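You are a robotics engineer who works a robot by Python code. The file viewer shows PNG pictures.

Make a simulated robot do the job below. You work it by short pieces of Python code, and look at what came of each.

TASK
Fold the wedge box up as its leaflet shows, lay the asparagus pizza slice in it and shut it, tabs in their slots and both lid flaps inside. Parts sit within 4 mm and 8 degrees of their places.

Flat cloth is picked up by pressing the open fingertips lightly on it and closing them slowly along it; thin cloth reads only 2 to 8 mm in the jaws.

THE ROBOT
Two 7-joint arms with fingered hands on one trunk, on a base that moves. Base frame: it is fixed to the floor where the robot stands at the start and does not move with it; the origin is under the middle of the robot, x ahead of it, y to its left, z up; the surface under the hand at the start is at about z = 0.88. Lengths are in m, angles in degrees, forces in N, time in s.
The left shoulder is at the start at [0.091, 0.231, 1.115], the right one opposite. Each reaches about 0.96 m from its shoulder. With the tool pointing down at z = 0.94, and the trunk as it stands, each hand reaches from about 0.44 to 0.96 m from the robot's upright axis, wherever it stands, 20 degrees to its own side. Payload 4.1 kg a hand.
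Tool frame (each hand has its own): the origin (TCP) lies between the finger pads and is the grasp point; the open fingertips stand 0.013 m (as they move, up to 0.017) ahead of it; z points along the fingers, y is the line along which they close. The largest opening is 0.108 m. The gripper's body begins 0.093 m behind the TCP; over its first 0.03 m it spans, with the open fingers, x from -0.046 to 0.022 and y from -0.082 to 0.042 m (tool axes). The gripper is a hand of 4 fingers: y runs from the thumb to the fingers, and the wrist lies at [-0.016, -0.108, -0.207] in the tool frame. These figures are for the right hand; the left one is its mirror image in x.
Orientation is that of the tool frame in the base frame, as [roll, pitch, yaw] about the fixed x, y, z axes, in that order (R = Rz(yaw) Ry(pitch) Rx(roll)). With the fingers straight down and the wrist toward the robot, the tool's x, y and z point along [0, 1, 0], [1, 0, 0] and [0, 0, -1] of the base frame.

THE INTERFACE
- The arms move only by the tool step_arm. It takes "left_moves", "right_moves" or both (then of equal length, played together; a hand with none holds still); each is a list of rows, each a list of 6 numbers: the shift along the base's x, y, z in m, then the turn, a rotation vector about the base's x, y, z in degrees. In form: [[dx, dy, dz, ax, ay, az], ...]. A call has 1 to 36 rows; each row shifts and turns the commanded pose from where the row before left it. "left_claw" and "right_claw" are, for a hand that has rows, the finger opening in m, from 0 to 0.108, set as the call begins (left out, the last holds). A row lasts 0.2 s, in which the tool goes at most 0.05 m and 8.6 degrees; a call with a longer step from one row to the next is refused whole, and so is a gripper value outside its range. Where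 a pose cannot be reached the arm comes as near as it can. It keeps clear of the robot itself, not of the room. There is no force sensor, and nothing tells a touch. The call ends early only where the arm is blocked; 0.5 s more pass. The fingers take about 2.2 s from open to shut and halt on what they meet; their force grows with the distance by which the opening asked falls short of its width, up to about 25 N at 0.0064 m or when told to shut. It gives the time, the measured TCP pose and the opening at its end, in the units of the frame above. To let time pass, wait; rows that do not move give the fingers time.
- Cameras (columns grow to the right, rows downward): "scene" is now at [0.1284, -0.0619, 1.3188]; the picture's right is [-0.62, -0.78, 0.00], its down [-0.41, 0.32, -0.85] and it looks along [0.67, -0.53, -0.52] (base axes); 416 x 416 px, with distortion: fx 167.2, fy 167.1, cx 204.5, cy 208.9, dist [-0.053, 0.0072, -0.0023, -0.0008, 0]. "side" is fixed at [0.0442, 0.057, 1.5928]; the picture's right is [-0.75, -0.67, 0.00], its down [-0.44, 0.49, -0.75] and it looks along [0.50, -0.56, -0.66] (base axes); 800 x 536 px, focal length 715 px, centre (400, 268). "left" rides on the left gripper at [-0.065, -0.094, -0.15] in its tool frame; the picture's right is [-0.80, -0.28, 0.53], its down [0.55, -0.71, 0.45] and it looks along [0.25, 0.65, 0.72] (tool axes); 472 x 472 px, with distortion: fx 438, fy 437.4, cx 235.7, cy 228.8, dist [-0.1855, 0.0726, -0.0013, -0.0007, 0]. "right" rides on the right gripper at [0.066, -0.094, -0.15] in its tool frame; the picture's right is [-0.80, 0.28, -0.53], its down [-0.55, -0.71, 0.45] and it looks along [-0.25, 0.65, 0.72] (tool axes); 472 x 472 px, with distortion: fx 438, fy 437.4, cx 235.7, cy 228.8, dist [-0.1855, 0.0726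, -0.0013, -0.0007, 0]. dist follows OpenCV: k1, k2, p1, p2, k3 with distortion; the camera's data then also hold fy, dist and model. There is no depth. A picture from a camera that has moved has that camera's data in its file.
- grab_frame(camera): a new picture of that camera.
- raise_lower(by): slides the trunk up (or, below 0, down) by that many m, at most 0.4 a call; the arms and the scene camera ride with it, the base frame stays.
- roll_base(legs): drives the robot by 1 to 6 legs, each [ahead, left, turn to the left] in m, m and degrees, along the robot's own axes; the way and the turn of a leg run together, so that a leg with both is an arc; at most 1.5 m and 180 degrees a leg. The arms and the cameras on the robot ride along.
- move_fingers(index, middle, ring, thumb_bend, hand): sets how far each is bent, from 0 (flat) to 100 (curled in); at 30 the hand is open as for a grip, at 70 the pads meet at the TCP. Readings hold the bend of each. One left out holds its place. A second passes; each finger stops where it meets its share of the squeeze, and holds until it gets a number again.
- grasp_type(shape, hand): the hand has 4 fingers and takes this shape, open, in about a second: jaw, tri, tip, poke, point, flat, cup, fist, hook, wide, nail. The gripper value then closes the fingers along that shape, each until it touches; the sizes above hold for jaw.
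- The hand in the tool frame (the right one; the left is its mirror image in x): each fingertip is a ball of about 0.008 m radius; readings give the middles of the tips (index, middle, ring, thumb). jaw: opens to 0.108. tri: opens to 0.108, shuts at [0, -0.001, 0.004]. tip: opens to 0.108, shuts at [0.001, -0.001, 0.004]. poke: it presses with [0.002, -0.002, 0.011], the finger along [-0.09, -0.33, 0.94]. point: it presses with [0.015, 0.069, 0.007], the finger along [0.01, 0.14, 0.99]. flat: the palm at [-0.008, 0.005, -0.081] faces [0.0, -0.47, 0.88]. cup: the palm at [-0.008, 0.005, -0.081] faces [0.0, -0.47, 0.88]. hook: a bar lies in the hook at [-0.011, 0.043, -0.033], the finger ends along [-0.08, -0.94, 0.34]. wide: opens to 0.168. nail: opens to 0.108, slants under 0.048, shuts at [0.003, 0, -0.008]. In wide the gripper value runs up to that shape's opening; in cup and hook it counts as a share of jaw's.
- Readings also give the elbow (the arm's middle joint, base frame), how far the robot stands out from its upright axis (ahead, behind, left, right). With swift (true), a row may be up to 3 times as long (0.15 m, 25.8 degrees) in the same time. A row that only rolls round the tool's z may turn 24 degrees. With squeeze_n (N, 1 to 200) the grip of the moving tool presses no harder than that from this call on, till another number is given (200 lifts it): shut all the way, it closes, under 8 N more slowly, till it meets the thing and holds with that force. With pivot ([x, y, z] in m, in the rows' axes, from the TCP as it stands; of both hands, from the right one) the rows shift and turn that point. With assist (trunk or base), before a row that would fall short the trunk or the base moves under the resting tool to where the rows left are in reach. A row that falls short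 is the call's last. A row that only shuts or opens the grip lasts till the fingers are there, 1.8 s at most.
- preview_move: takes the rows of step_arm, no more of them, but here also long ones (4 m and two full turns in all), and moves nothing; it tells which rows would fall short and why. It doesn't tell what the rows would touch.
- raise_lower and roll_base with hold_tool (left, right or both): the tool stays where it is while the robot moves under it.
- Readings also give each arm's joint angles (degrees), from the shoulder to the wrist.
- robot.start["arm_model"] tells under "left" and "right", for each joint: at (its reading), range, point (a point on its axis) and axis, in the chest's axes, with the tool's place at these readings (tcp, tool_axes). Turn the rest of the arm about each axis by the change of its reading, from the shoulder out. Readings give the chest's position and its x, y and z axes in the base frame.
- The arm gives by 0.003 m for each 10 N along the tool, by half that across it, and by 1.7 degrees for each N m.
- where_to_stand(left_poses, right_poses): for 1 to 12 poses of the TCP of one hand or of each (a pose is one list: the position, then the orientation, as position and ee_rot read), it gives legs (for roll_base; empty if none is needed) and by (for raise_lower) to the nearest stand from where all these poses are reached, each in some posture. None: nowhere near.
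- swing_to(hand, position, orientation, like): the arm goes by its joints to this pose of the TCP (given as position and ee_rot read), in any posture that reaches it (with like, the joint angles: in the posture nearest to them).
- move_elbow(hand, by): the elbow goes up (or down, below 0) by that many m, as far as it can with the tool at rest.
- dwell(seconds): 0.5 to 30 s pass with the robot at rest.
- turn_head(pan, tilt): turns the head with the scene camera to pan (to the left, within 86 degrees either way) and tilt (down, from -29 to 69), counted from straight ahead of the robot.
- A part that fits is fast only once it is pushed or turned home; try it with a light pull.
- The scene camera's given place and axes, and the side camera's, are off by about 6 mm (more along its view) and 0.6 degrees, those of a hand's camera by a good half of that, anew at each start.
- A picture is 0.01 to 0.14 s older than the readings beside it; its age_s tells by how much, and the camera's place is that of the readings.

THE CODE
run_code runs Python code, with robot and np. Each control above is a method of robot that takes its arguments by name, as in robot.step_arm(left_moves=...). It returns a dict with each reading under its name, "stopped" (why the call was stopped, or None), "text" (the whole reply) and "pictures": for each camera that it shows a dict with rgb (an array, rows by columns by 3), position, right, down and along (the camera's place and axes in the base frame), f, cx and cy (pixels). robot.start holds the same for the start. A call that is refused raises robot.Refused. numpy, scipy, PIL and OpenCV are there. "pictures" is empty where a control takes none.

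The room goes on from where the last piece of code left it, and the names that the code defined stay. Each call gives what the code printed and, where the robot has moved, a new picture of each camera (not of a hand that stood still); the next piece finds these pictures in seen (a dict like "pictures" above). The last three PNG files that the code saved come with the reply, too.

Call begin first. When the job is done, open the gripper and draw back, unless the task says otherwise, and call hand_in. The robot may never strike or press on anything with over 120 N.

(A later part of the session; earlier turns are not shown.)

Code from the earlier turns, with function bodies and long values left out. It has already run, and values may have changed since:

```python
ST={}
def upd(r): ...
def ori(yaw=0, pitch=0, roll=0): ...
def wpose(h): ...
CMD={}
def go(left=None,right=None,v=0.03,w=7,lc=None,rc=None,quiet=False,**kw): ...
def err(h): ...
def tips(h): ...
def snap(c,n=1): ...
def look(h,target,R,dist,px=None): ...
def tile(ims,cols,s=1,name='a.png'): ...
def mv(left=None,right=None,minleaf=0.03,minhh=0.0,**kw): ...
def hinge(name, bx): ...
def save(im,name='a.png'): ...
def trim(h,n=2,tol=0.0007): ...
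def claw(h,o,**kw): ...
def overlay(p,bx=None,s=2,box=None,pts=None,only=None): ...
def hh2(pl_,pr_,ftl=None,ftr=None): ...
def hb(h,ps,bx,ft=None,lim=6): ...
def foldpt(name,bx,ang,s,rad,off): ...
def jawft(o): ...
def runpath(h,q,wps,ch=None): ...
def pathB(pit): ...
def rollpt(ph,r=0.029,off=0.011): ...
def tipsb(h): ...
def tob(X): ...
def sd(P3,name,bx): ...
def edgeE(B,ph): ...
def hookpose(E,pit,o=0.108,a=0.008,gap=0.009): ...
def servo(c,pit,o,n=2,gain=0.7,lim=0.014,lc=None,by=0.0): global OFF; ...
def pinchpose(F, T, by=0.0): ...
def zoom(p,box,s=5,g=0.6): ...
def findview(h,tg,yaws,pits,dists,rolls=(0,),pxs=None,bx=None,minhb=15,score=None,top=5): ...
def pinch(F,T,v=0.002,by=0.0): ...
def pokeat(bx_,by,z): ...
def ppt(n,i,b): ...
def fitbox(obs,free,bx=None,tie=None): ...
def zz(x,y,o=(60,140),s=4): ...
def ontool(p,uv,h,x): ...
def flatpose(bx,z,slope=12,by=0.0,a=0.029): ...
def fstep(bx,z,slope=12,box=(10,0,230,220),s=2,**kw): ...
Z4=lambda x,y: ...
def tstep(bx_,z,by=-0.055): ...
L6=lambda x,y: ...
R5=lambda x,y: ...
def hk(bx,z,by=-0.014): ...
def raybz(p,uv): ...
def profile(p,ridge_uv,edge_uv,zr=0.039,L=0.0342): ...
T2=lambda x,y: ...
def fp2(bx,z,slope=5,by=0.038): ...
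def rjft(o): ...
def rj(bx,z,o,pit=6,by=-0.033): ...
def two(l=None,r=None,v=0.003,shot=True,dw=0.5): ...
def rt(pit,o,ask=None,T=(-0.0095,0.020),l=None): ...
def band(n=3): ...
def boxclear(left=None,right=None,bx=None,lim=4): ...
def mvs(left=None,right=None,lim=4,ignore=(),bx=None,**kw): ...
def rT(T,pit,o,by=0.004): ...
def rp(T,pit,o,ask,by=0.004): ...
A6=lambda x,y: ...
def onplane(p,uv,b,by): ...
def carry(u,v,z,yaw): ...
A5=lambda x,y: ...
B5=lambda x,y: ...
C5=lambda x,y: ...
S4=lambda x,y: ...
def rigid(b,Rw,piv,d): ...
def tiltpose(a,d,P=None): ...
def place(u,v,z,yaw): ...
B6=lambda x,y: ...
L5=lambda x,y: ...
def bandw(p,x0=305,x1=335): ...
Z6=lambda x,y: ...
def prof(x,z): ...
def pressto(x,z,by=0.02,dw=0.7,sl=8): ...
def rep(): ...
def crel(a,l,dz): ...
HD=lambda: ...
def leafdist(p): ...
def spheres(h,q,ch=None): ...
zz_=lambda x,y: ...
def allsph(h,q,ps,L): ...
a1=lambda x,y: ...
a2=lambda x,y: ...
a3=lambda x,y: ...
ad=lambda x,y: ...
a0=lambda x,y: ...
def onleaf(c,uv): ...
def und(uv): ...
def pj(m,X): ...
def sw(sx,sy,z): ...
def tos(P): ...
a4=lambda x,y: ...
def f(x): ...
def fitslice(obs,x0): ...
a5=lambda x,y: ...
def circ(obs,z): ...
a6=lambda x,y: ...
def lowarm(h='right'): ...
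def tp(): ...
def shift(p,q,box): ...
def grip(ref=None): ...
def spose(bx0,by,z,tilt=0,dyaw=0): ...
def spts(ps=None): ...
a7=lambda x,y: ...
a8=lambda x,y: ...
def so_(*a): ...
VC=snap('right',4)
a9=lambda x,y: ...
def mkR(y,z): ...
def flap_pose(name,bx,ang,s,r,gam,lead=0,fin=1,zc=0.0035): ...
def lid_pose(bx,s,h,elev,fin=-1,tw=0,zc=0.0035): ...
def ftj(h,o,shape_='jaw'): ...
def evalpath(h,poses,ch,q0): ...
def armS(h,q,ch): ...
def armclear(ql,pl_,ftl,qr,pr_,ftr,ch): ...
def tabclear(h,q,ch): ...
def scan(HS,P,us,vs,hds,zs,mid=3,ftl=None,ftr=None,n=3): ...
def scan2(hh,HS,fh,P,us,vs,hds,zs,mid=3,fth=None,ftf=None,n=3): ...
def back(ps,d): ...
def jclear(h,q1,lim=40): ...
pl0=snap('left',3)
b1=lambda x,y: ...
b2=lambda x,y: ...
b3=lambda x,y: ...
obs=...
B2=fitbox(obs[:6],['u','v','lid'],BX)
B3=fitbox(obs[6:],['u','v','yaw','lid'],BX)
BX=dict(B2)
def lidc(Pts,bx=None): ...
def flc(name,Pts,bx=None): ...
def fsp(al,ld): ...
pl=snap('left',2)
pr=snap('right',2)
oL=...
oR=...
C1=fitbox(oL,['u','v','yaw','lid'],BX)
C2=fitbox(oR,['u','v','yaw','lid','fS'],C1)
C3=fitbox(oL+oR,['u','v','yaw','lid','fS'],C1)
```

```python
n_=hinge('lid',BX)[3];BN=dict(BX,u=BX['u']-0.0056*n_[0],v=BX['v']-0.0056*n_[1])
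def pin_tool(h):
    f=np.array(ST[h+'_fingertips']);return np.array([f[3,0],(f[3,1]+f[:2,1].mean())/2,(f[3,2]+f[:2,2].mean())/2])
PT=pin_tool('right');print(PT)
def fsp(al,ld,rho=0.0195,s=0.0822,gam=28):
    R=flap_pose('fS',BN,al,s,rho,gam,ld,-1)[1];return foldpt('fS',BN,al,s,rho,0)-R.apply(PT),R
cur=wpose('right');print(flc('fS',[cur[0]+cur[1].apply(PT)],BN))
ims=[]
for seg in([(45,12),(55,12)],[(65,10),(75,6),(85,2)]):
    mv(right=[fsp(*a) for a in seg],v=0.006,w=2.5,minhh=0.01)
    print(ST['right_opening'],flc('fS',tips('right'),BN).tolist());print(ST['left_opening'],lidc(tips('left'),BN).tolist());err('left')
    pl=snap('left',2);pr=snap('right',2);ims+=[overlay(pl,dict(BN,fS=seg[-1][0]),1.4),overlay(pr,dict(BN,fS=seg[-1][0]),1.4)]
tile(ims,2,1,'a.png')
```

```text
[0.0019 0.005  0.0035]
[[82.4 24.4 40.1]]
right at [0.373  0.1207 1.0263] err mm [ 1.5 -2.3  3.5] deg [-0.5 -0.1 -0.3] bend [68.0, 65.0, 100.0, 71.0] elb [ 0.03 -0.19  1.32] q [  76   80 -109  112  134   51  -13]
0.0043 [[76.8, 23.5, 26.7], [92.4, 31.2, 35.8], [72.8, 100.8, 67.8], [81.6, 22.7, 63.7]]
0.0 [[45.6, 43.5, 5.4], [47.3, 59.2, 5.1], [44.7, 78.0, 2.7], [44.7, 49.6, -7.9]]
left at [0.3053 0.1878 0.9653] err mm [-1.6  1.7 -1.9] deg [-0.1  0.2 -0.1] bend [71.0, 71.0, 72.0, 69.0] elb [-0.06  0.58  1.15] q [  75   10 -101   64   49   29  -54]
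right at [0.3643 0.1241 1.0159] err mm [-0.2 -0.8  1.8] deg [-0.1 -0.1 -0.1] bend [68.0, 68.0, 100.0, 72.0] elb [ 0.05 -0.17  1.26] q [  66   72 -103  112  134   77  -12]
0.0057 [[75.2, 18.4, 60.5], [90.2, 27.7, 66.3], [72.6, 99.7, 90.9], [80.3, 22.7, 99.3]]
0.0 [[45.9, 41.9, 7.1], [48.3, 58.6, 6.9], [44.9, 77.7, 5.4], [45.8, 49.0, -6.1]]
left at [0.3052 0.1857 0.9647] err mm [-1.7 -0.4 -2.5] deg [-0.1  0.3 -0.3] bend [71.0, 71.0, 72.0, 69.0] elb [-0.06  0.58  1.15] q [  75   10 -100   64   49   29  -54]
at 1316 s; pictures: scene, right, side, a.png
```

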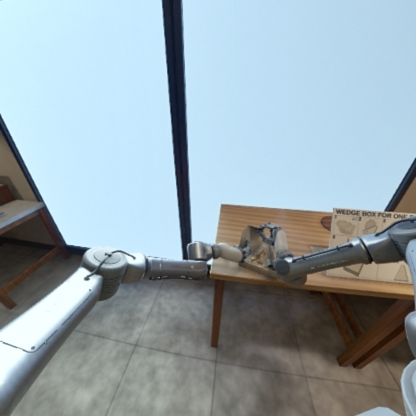

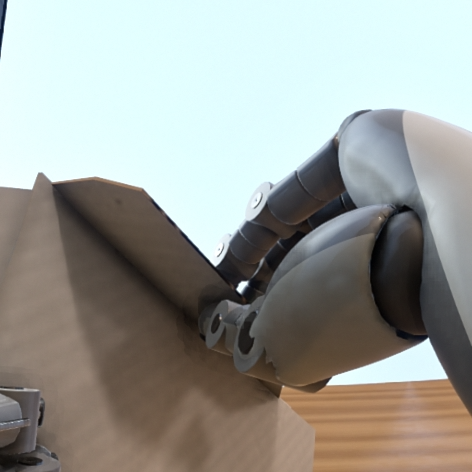

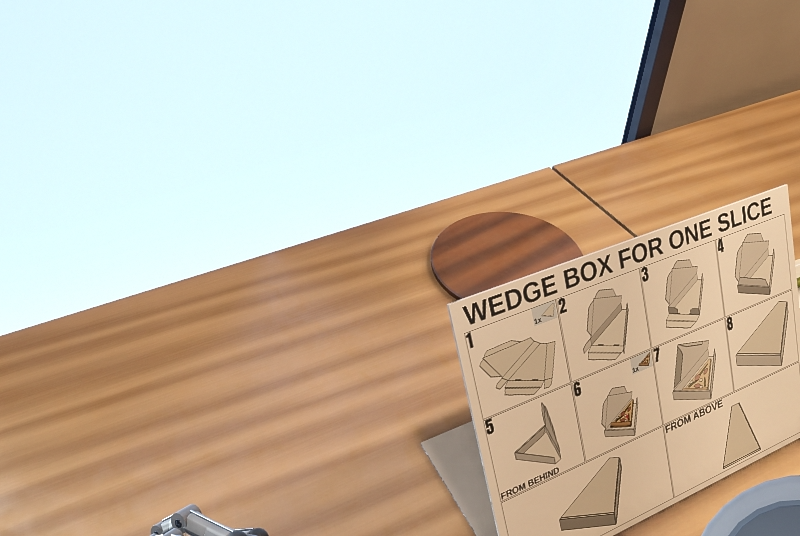

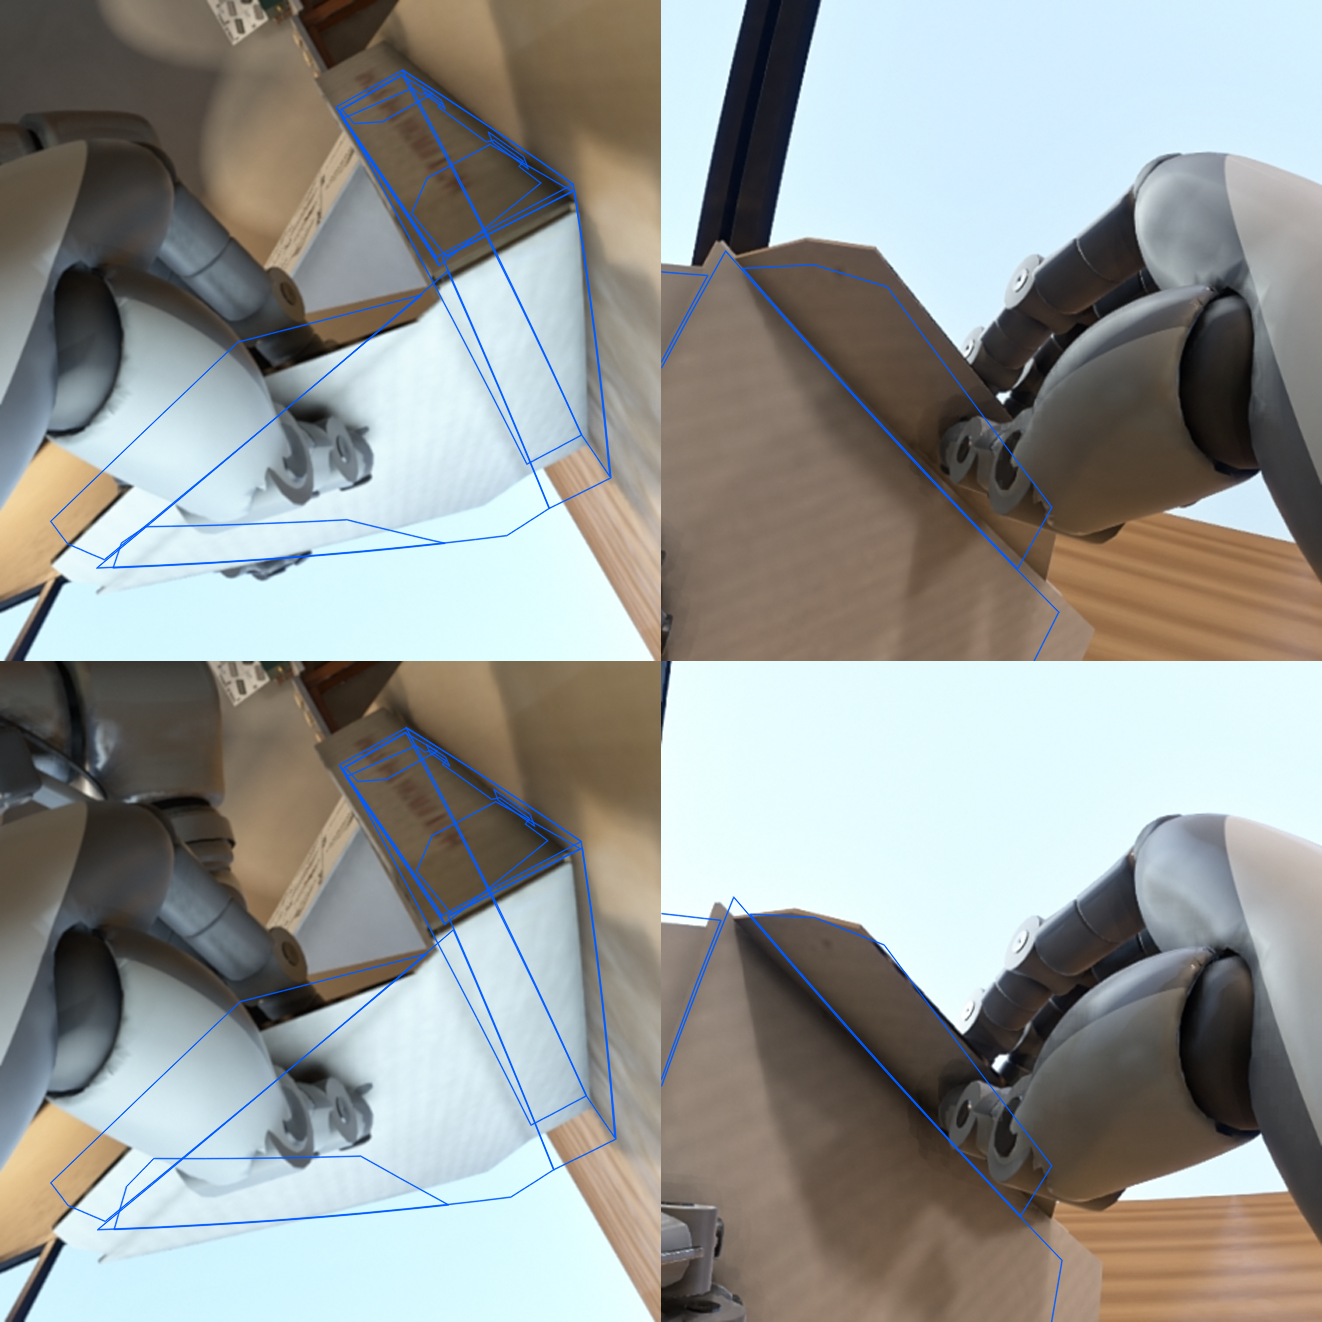

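```python
b4=lambda x,y:zz(x,y-661,(0,0),1.4)
oL=[(pl,'B',0,b4(572,855)),(pl,'B',1,b4(383,707)),(pl,'B',2,b4(318,746)),(pl,'L',0,b4(589,1102)),(pl,'L',1,b4(545,1129)),(pl,'lid',1,b4(490,1168)),(pl,'lid',2,b4(100,1262)),(pl,'fB',2,b4(53,1237)),(pl,'fB',4,b4(412,977))]
oR=[(pr,'lid',2,(41,172)),(pr,'fS',4,(53,183)),(pr,'fS',3,(96,177)),(pr,'fS',2,(143,189)),(pr,'lid',1,(314,431)),(pr,'fS',0,(281,398))]
C1=fitbox(oL,['u','v','yaw','lid','z','rx','ry'],C3);C2=fitbox(oR,['u','v','yaw','lid','fS'],dict(C3,fS=70));C3=fitbox(oL+oR,['u','v','yaw','lid','fS'],dict(C3,fS=70))
for C in(C1,C2,C3): print(flc('fS',tips('right'),C).tolist(),lidc(tips('left'),C).tolist())
print(hh2(wpose('left'),wpose('right')),hb('right',wpose('right'),C3,lim=25),tabclear('right',ST['right_joint angles'],None))
save(overlay(pr,C3,3),'a.png')
```

```text
{'u': 0.24, 'v': 0.1341, 'yaw': -19.9949, 'lid': -5.2922, 'z': 0.8847, 'rx': -0.2672, 'ry': 1.1947} res [-2.5  2.7 -1.3 -4.  -3.5 -3.   3.7  3.2 -7.4  5.9  3.9 -0.6  2.5  2.   1.2 -2.8  2.6 -2.4]
{'u': 0.2443, 'v': 0.1512, 'yaw': -24.5396, 'lid': 0.0424, 'fS': 72.7896} res [-0.6  0.8 -0.1  1.1 -0.4  0.6  1.9  0.6  1.6  2.5 -2.5  1.5]
{'u': 0.2405, 'v': 0.1329, 'yaw': -19.9504, 'lid': -6.3982, 'fS': 74.6659} res [  9.7  -3.5   6.6  -7.3   3.8  -7.5   4.5   2.5  -6.8   4.5   4.4  -1.7   5.1  -0.2   5.4  -6.7  13.8 -10.6  -0.5   6.2  -0.1   6.1   0.4   2.7
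   2.3  -0.2   0.2   1.   -4.1   0.6]
[[75.7, 16.8, 72.0], [91.9, 24.3, 72.0], [85.3, 99.2, 93.7], [82.0, 22.7, 109.4]] [[44.7, 37.3, 8.6], [46.8, 54.1, 9.8], [42.9, 73.1, 10.5], [43.1, 45.7, -3.7]]
[[77.2, 15.8, 46.8], [93.4, 22.9, 53.0], [86.6, 95.9, 83.9], [83.3, 18.6, 93.6]] [[48.3, 41.9, 18.2], [50.7, 58.6, 17.5], [47.0, 77.7, 16.5], [45.8, 49.0, 5.3]]
[[75.5, 18.1, 63.8], [91.7, 25.3, 66.8], [85.4, 99.2, 92.4], [81.6, 22.1, 102.7]] [[45.0, 41.2, 8.3], [47.3, 57.9, 9.7], [43.8, 77.0, 10.6], [43.5, 49.7, -3.9]]
(46, 'f2m', 'tp') {'lid': {'f0tip': 10, 'ttip': 14, 'f0d': 16}, 'fS': {'f0tip': -5, 'f1tip': -5, 'f0d': -1}} 0.06852017933227854
at 1316 s; pictures: a.png
```

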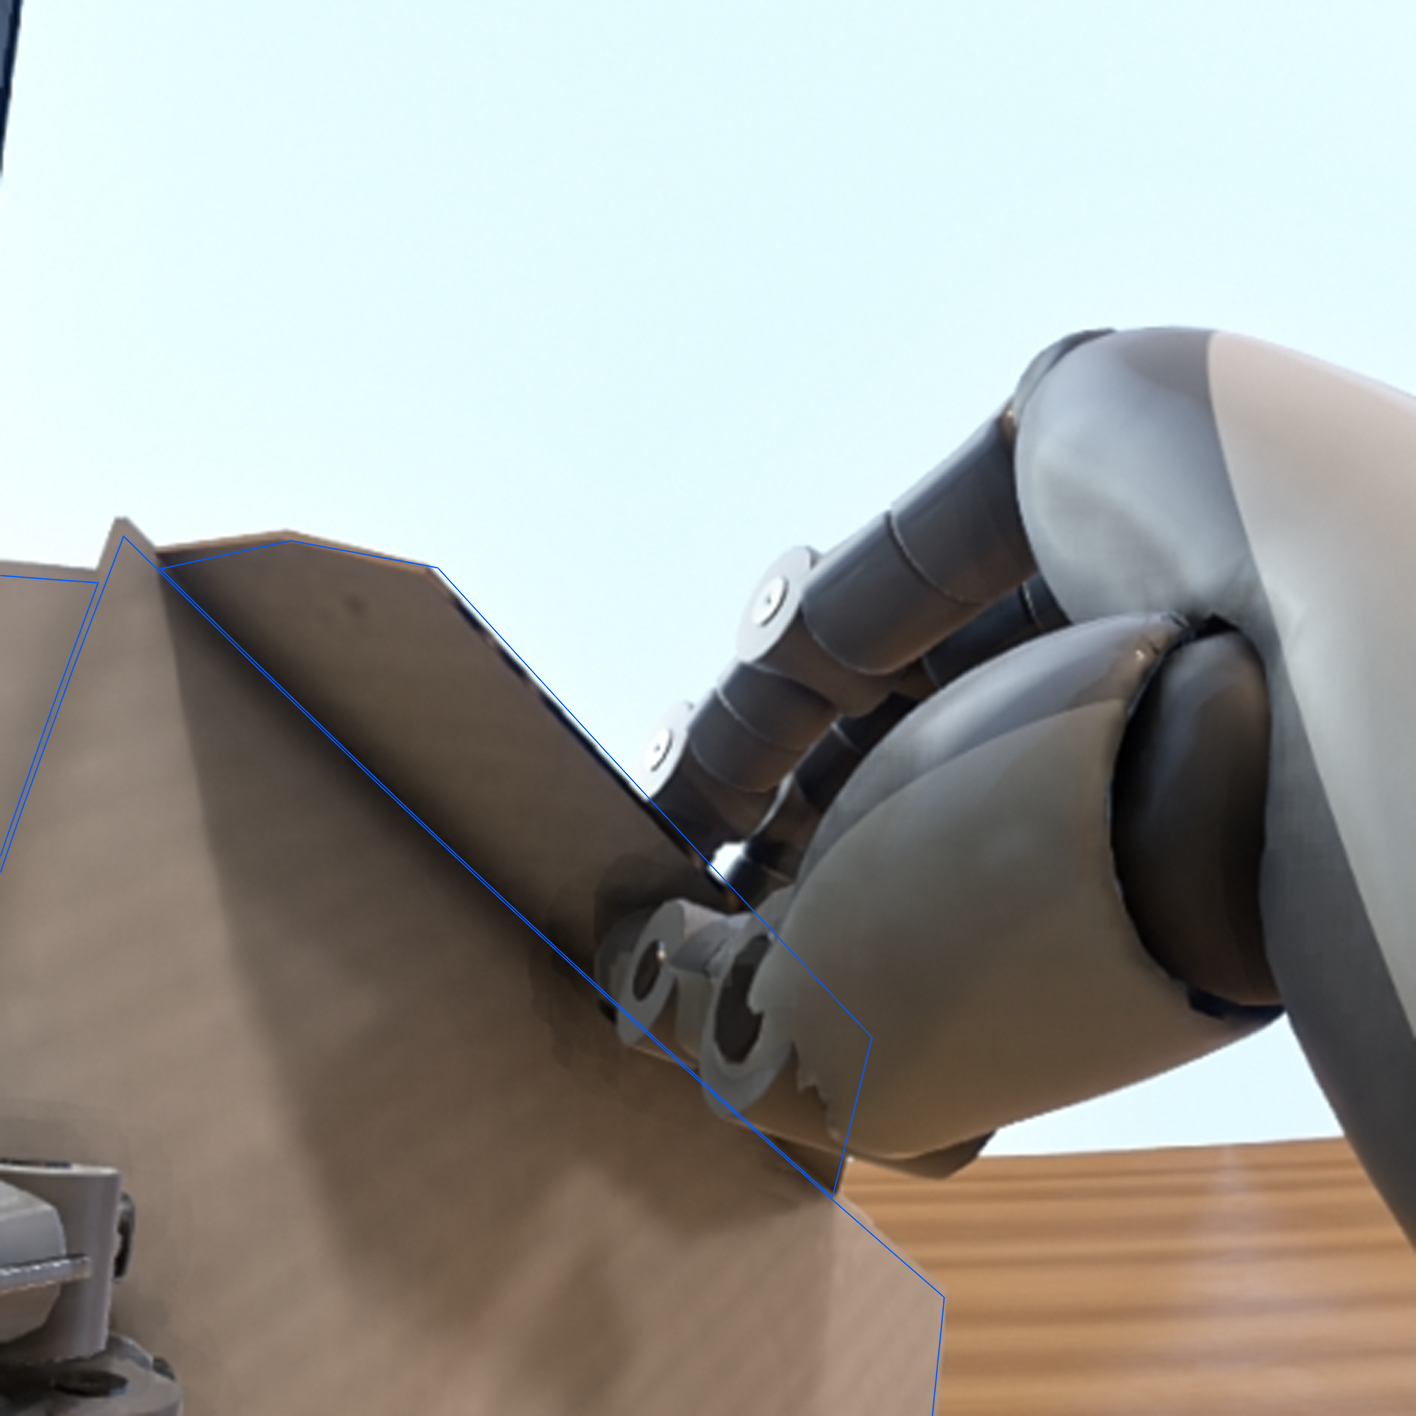

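```python
for a in((95,-2),(107,-9)): print(hb('right',fsp(*a),dict(C3,fS=a[0]),lim=15),hh2(wpose('left'),fsp(*a)))
mv(right=[fsp(95,-2),fsp(107,-9)],v=0.004,w=2,minhh=0.01)
print(ST['right_opening'],flc('fS',tips('right'),BN).tolist());print(lidc(tips('left'),BN).tolist());err('left');print(tabclear('right',ST['right_joint angles'],None))
pl=snap('left',2);pr=snap('right',2)
save(overlay(pl,None,2),'b.png');save(overlay(pr,None,3),'a.png')
```

```text
{'lid': {'f0tip': 8, 'ttip': 12, 'f0d': 14}, 'fS': {'f0tip': -3, 'f1tip': -2, 'ttip': 0}} (37, 'f2m', 'tp')
{'lid': {'f0tip': 8, 'ttip': 10, 'f0d': 12}, 'fS': {'f0tip': -4, 'f1tip': -2, 'ttip': 0}} (30, 'f2m', 'tp')
right at [0.362  0.1278 1.0112] err mm [ 0.9 -1.3  3.5] deg [-0.4 -0.1 -0.5] bend [68.0, 68.0, 100.0, 73.0] elb [ 0.06 -0.14  1.22] q [  63   66 -102  110  135   91  -11]
0.006 [[75.3, 17.2, 71.2], [90.0, 26.3, 79.9], [72.0, 98.8, 103.0], [80.2, 22.1, 115.1]]
[[45.6, 41.5, 6.4], [48.0, 58.6, 6.6], [45.7, 77.6, 5.3], [45.6, 48.5, -5.0]]
left at [0.3051 0.1861 0.9647] err mm [-1.8 -0.  -2.5] deg [-0.1  0.2 -0.1] bend [71.0, 71.0, 72.0, 69.0] elb [-0.06  0.58  1.15] q [  75   10 -100   65   49   28  -54]
0.04420881456377719
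at 1318 s; pictures: scene, right, side, b.png, a.png
```

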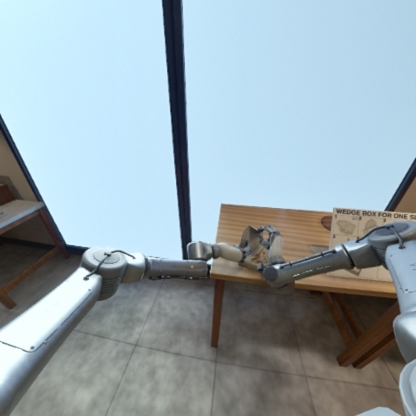

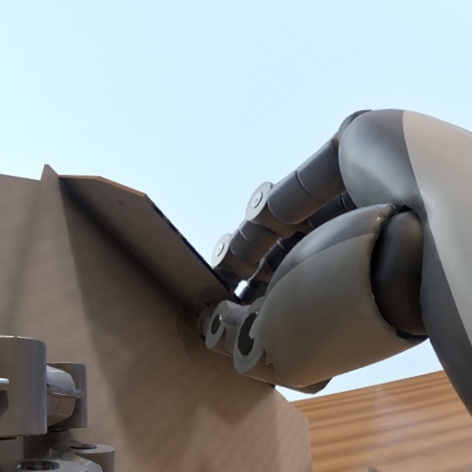

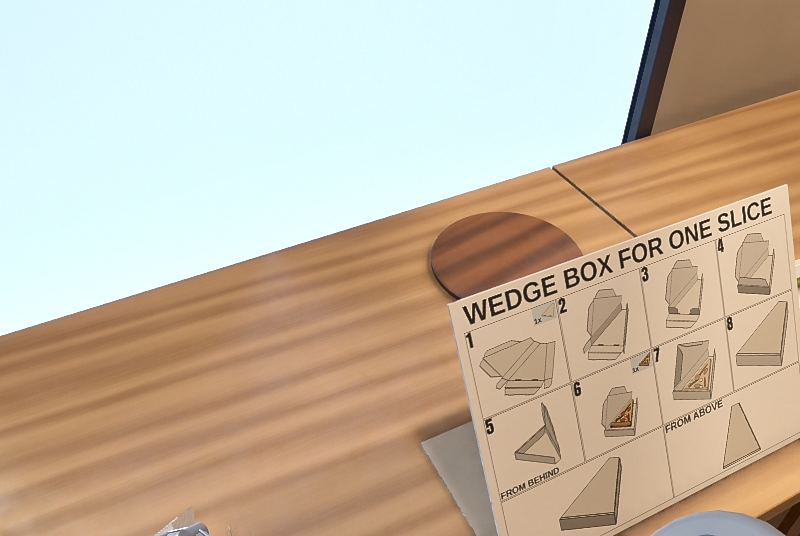

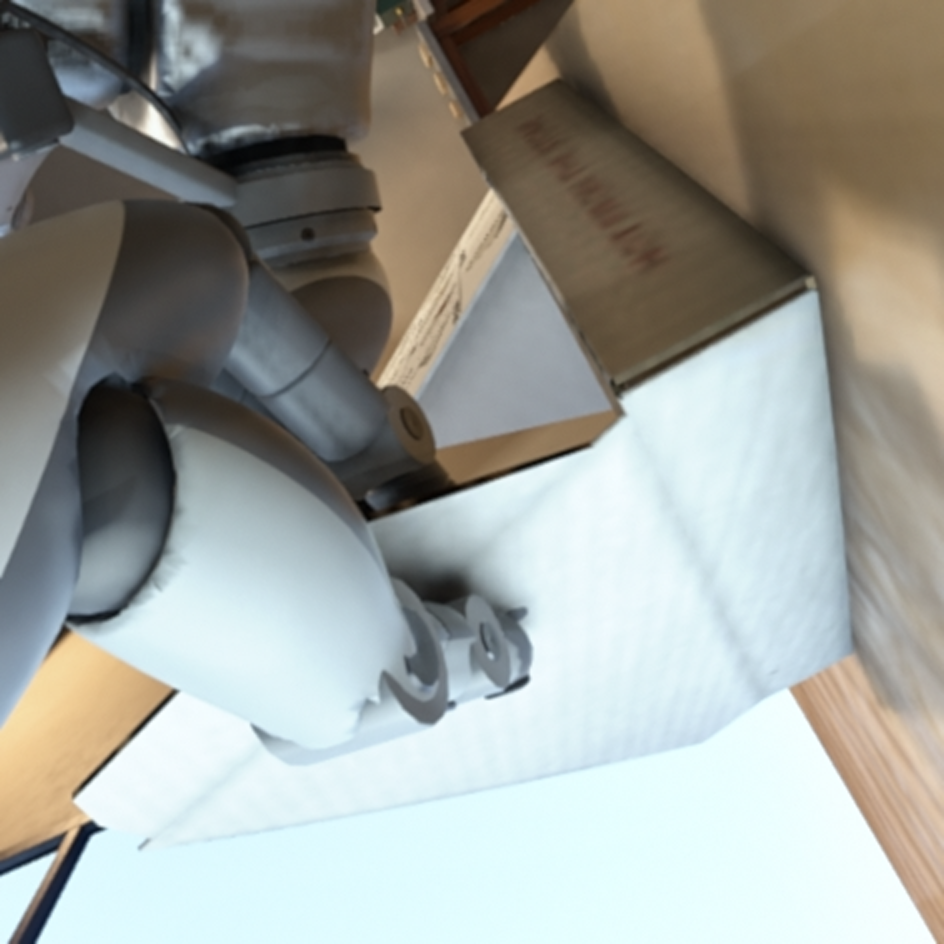

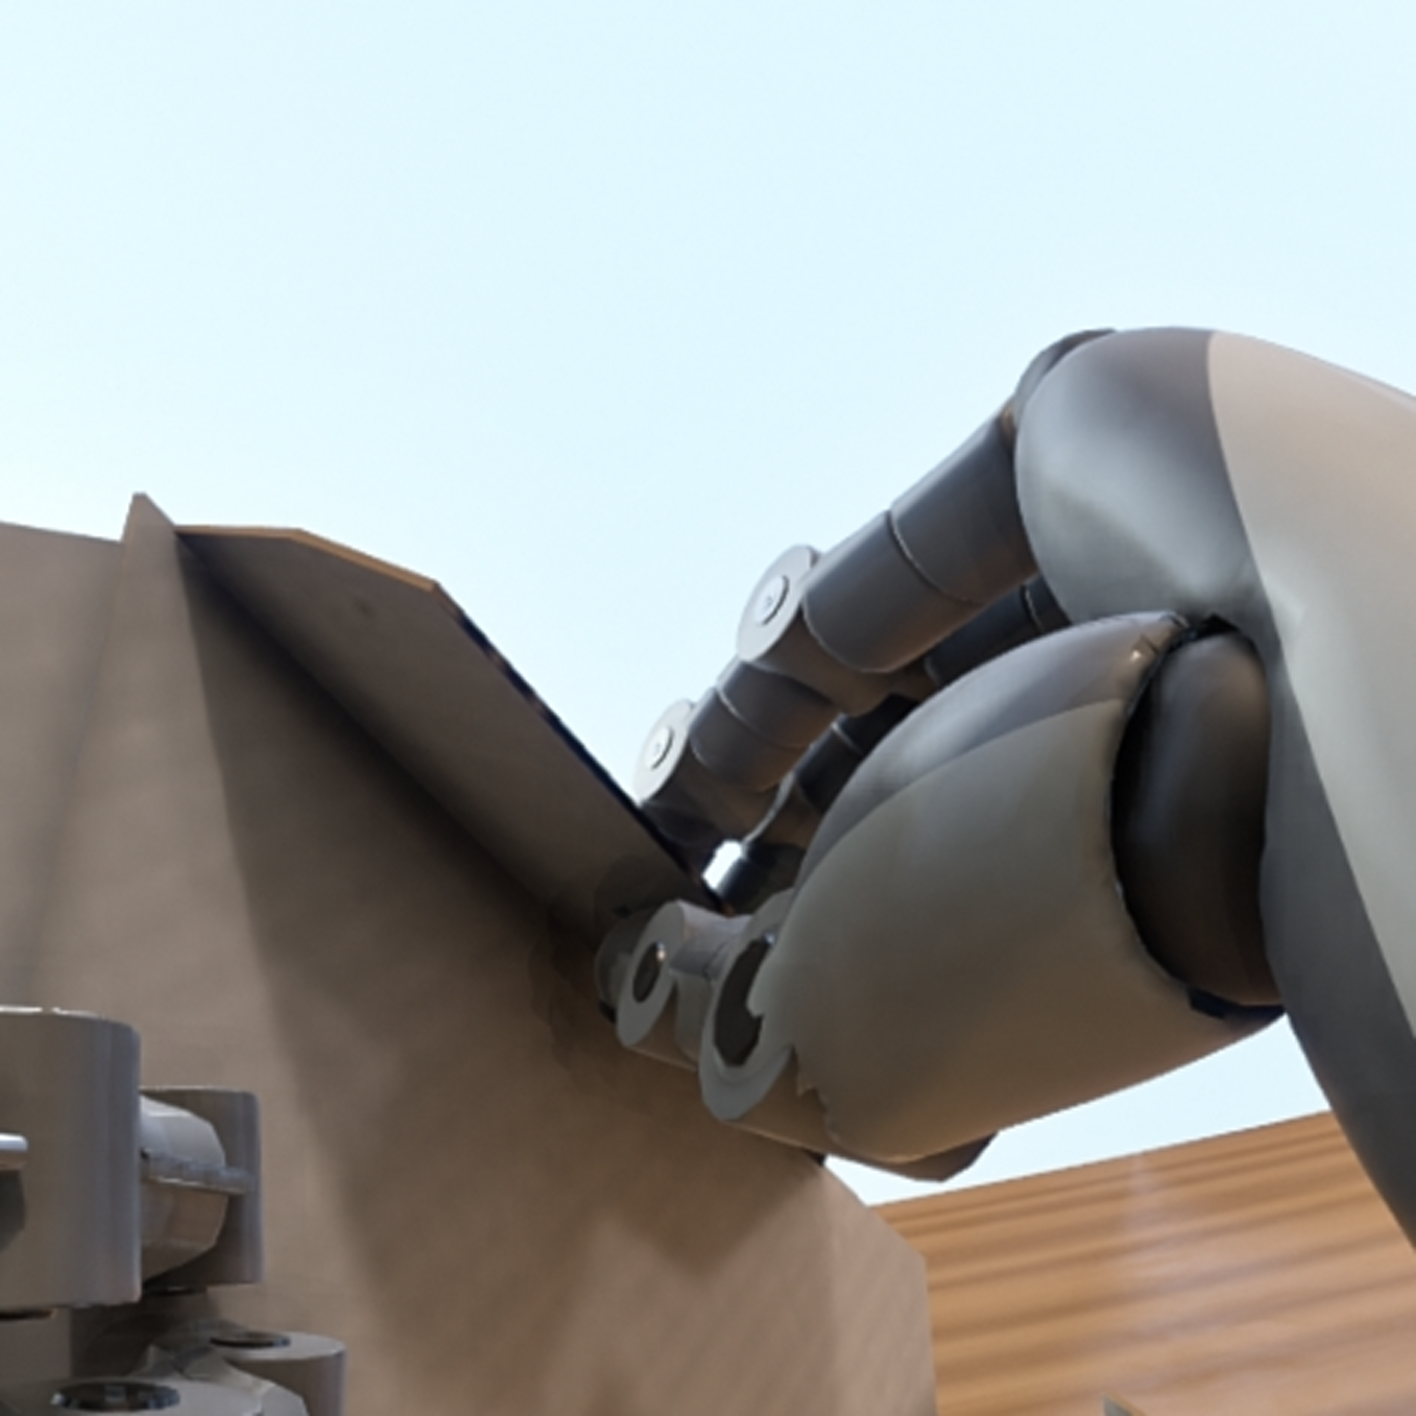

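```python
b5=lambda x,y:zz(x,y,(0,0),2)
oR=[(pr,'lid',2,a7(138,493)),(pr,'fB',0,a7(121,542)),(pr,'fS',4,a7(175,530)),(pr,'fS',3,a7(301,535)),(pr,'fS',2,a7(438,588)),(pr,'fS',0,a7(824,1163)),(pr,'lid',1,a7(922,1255))]
oL=[(pl,'B',0,b5(812,280)),(pl,'B',1,b5(558,79)),(pl,'B',2,b5(463,131)),(pl,'L',0,b5(855,652)),(pl,'L',1,b5(790,688)),(pl,'lid',1,b5(705,742)),(pl,'lid',2,b5(141,849)),(pl,'fB',2,b5(75,799)),(pl,'fB',4,b5(592,446))]
C1=fitbox(oL,['u','v','yaw','lid','z','rx','ry'],C3)
C2=fitbox(oR,['u','v','z','fS'],dict(C1,fS=90));C4=fitbox(oR,['u','v','z','yaw','lid','fS'],dict(C1,fS=90))
for C in(C2,C4): print(flc('fS',tips('right'),C).tolist())
```

```text
{'u': 0.243, 'v': 0.1328, 'yaw': -17.7962, 'lid': -3.8672, 'z': 0.8839, 'rx': 0.253, 'ry': 0.9823} res [-0.5  0.8 -0.7 -2.7 -1.4 -0.5  2.3  1.  -8.4  4.9  5.4 -1.4  2.   0.2  0.3 -0.7  0.5 -1. ]
{'u': 0.2418, 'v': 0.1335, 'z': 0.8838, 'fS': 102.8098} res [ 2.8 -0.6  1.8 -2.6  2.2 -1.3 -0.8 -1.1 -0.1  0.1 -4.9  3.3 -3.7  6.3]
{'u': 0.2334, 'v': 0.0933, 'z': 0.8875, 'yaw': -9.1241, 'lid': -15.732, 'fS': 115.9171} res [-0.2  1.5  2.3 -2.1 -0.4  0.8 -2.  -0.3  0.5 -0.3 -1.  -0.3  0.8  1.2]
[[76.7, 16.9, 81.2], [92.2, 24.9, 85.7], [81.3, 99.7, 105.0], [82.2, 23.4, 121.7]]
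[[77.5, 15.2, 92.3], [93.1, 22.9, 99.4], [82.1, 97.7, 119.7], [82.7, 21.4, 138.0]]
at 1318 s; pictures: none, as the robot has not moved
```

```python
upd(robot.dwell(seconds=25));err('right');err('left');print(flc('fS',tips('right'),BN).tolist())
prh=snap('right',2)
claw('right',0.028)
P_,R_=fsp(95,-5)
go(right=[(P_,R_),back((P_,R_),0.03)],v=0.006,w=2)
pr=snap('right',3);pl=snap('left',2)
upd(robot.dwell(seconds=5));pr2=snap('right',3)
tile([zoom(x,(0,130,340,472),2) for x in(pr,pr2)],2,1,'b.png');save(overlay(pr2,None,3),'a.png')
```

```text
right at [0.3611 0.1279 1.0094] err mm [-0.  -1.2  1.7] deg [-0.3 -0.  -0.5] bend [68.0, 68.0, 100.0, 71.0] elb [ 0.06 -0.14  1.23] q [  63   66 -102  110  135   91  -11]
left at [0.3052 0.1857 0.9647] err mm [-1.7 -0.4 -2.5] deg [-0.1  0.1 -0.1] bend [71.0, 71.0, 72.0, 68.0] elb [-0.06  0.58  1.15] q [  75   10 -100   65   49   29  -54]
[[74.8, 17.4, 76.6], [91.3, 25.3, 88.0], [72.4, 99.6, 104.0], [81.3, 22.6, 119.0]]
right at [0.3376 0.1095 1.0198] err mm [-1.6 -0.4 -0.3] deg [-0.3  0.  -0.1] bend [60.0, 60.0, 95.0, 59.0] elb [ 0.04 -0.18  1.26] q [  65   74 -105  117  133   83  -12]
at 1352 s; pictures: scene, right, side, b.png, a.png
```

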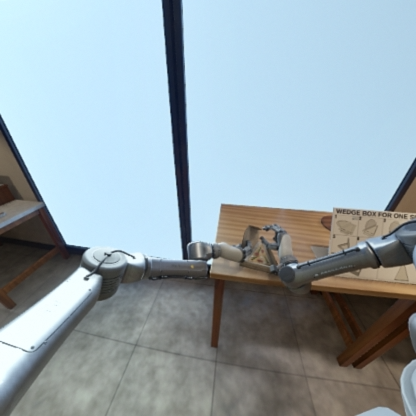

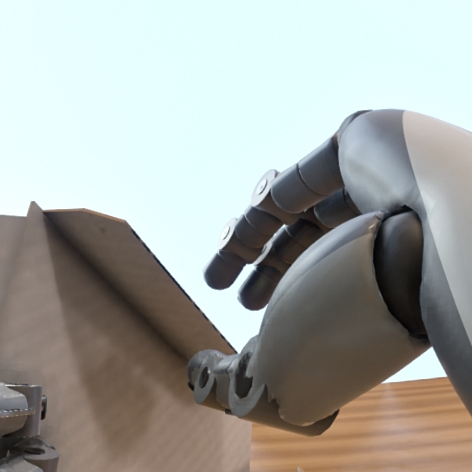

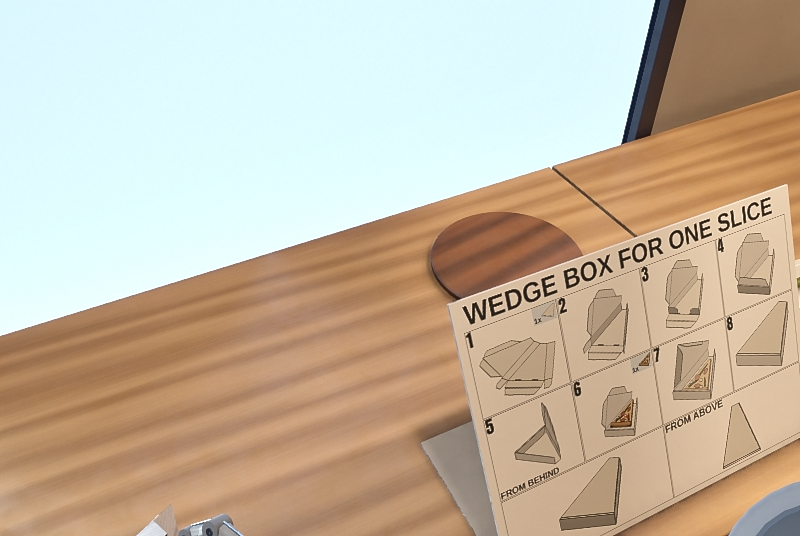

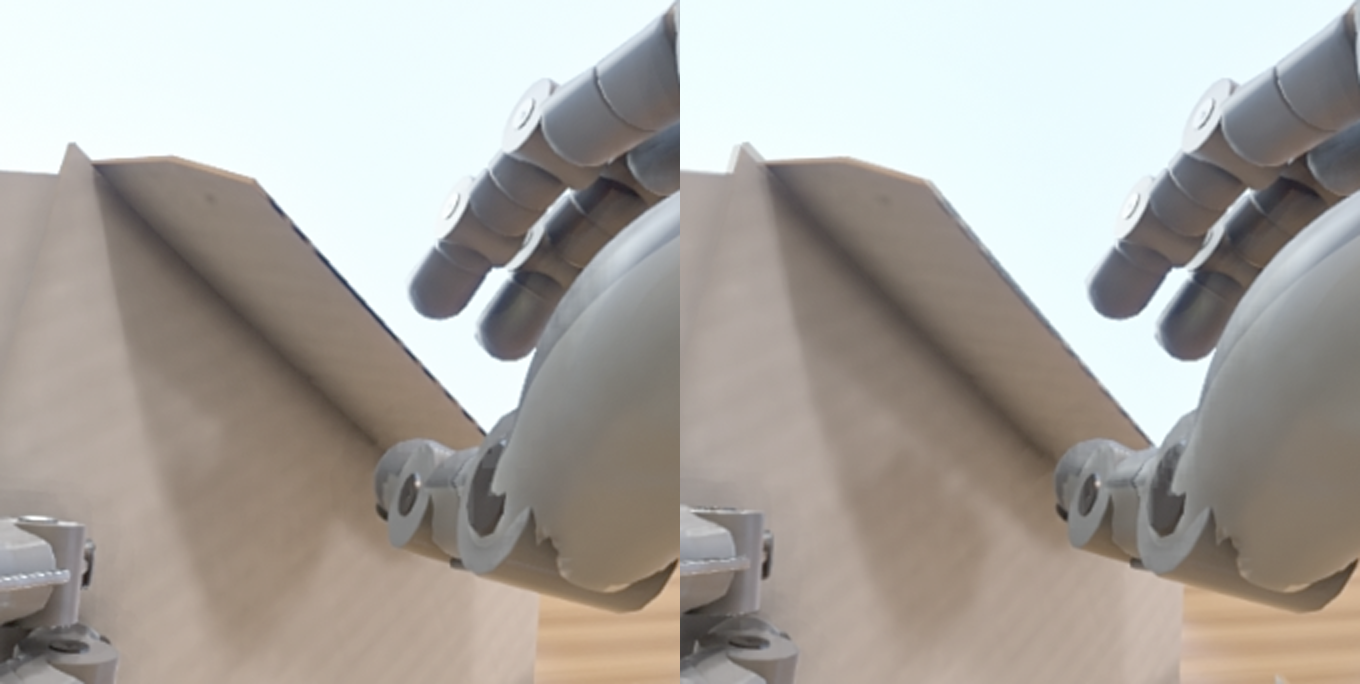

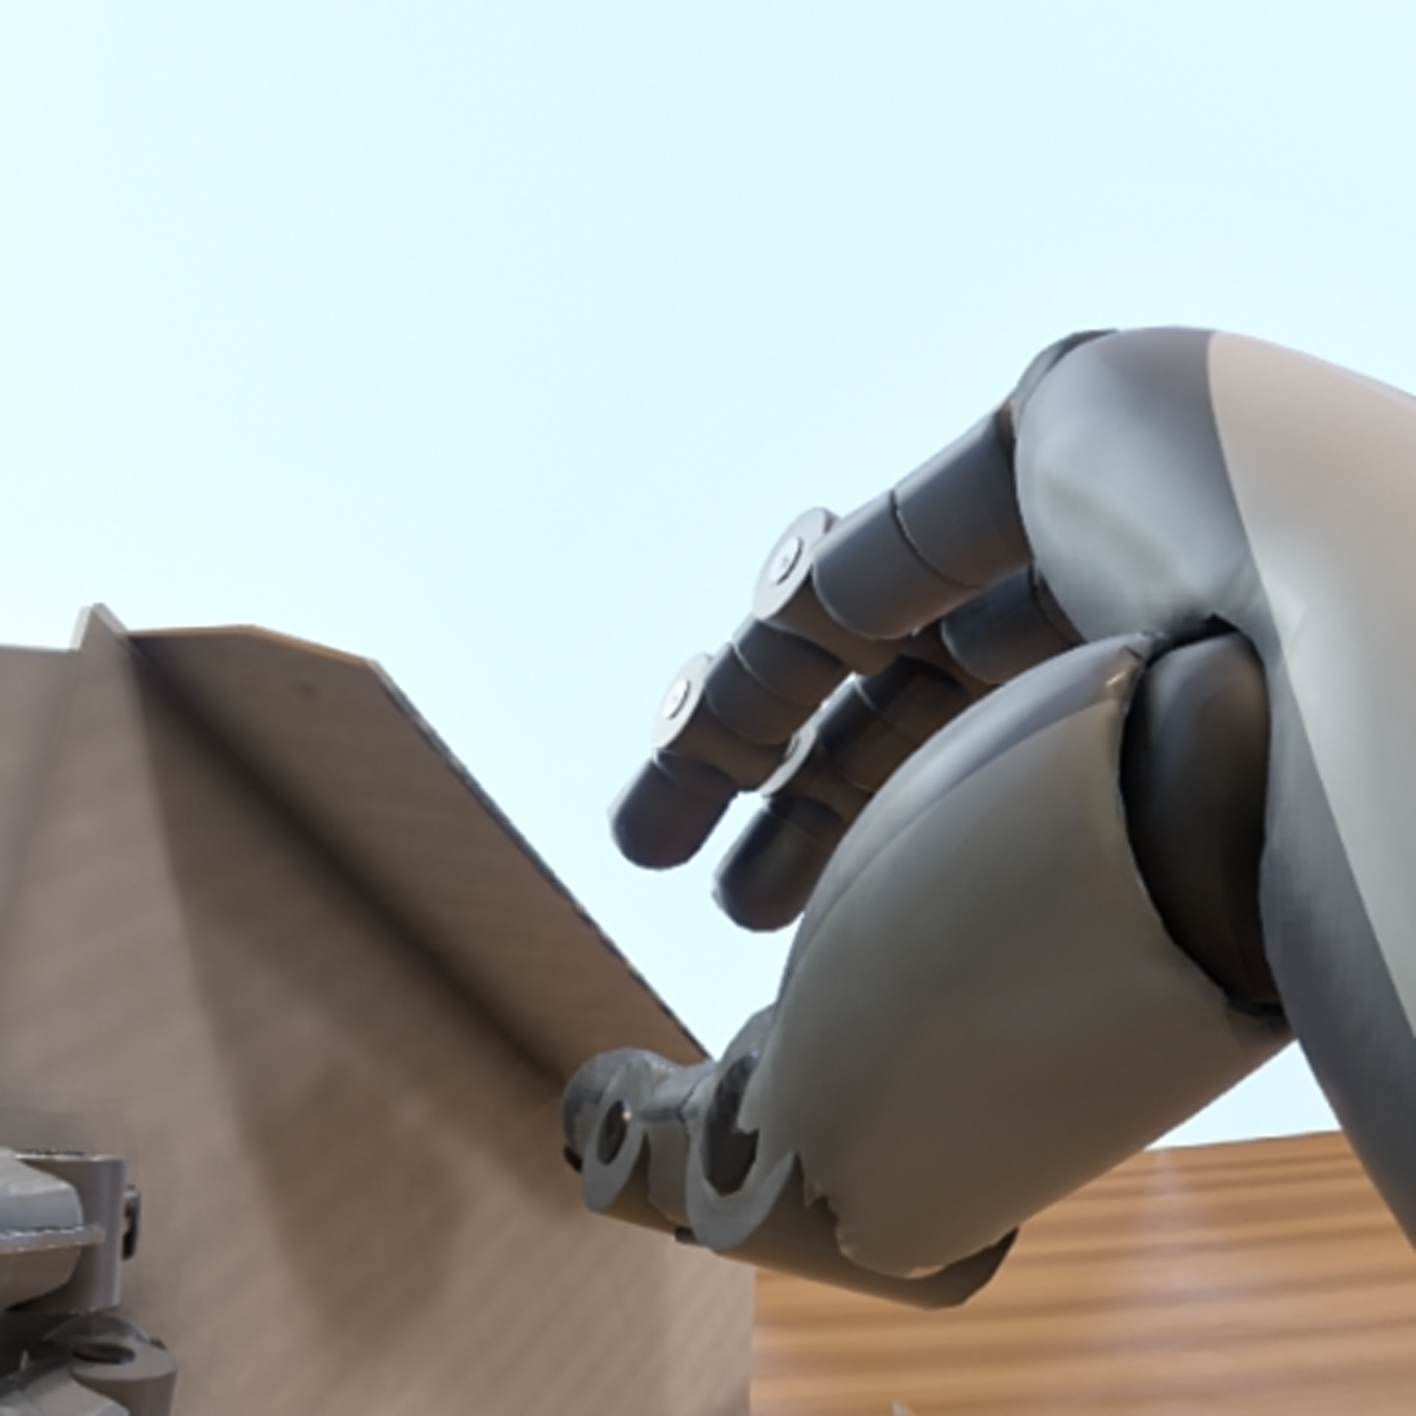

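```python
BX=dict(C1,fS=90,z=0.8795,rx=0,ry=0)
tg=foldpt('fS',BX,90,0.07,0.012,0)
mvs(right=back(CMD['right'],0.03),v=0.01)
V1p=look('right',tg,ori(25,42,-5),0.27,(120,215));V2p=look('right',tg,ori(45,5,0),0.27,(120,215))
print(hh2(wpose('left'),V1p),hh2(wpose('left'),V2p))
mvs(right=V1p,v=0.015,w=4,minhh=0.02,minleaf=0.05);VB=snap('right',2)
mvs(right=V2p,v=0.015,w=4,minhh=0.02,minleaf=0.05);VC=snap('right',2)
save(zoom(VB,(0,40,320,400),4),'b.png');save(zoom(VC,(0,40,320,400),4),'c.png')
```

```text
right at [0.3132 0.0935 1.0305] err mm [-2.5 -0.1  1.5] deg [-0.4 -0.  -0.2] bend [60.0, 60.0, 95.0, 59.0] elb [ 0.02 -0.2   1.27] q [  64   78 -105  122  132   84  -13]
(101, 'f2m', 'f0tip') (138, 'f2m', 'f0tip')
right at [0.2998 0.0497 1.0373] err mm [ 0.3 -0.9 -0.4] deg [-0.4 -0.  -0.1] bend [60.0, 60.0, 95.0, 59.0] elb [-0.04 -0.24  1.36] q [  87   94 -115  128  156   50  -57]
check FAIL leaf 0.145 hh 0.105 ik 2.8 {'right': [100, 88, -113, 102, 107, -26, -1]} right hand would fall short: row 3, 4, 5, 6 (row 3: joint 3, 5 at its end (1 is at the shoulder); short by 0.007 m and 4.0 degrees; another posture of the arm reaches the last pose; with assist the robot looks for a place from which the rows are in reach)
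Traceback (most recent call last):
  File "code268", line 7, in <module>
    mvs(right=V2p,v=0.015,w=4,minhh=0.02,minleaf=0.05);VC=snap('right',2)
    ~~~^^^^^^^^^^^^^^^^^^^^^^^^^^^^^^^^^^^^^^^^^^^^^^^
  File "code148", line 19, in mvs
    mv(left=left,right=right,**kw)
    ~~^^^^^^^^^^^^^^^^^^^^^^^^^^^^
  File "code20", line 4, in mv
    if not check(left,right,minleaf,minhh,verbose=False): raise Abort()
                                                          ^^^^^^^^^^^^^
Abort
at 1356 s; pictures: scene, right, side
```

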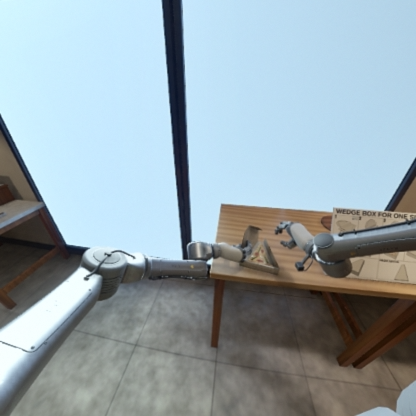

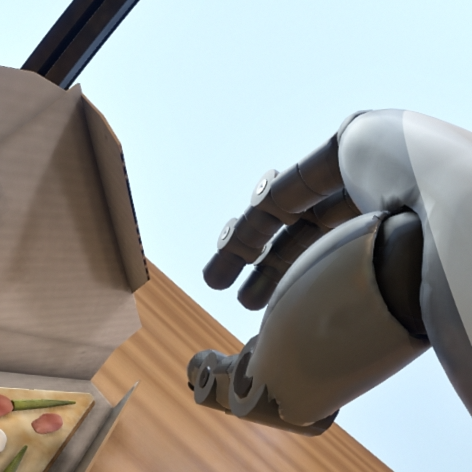

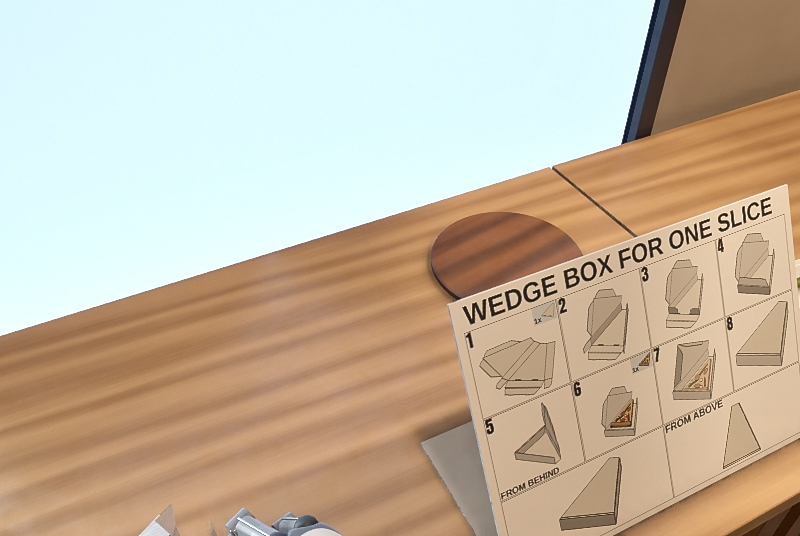

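```python
save(zoom(VB,(0,50,220,420),3.8),'b.png')
```

```text
at 1356 s; pictures: b.png
```

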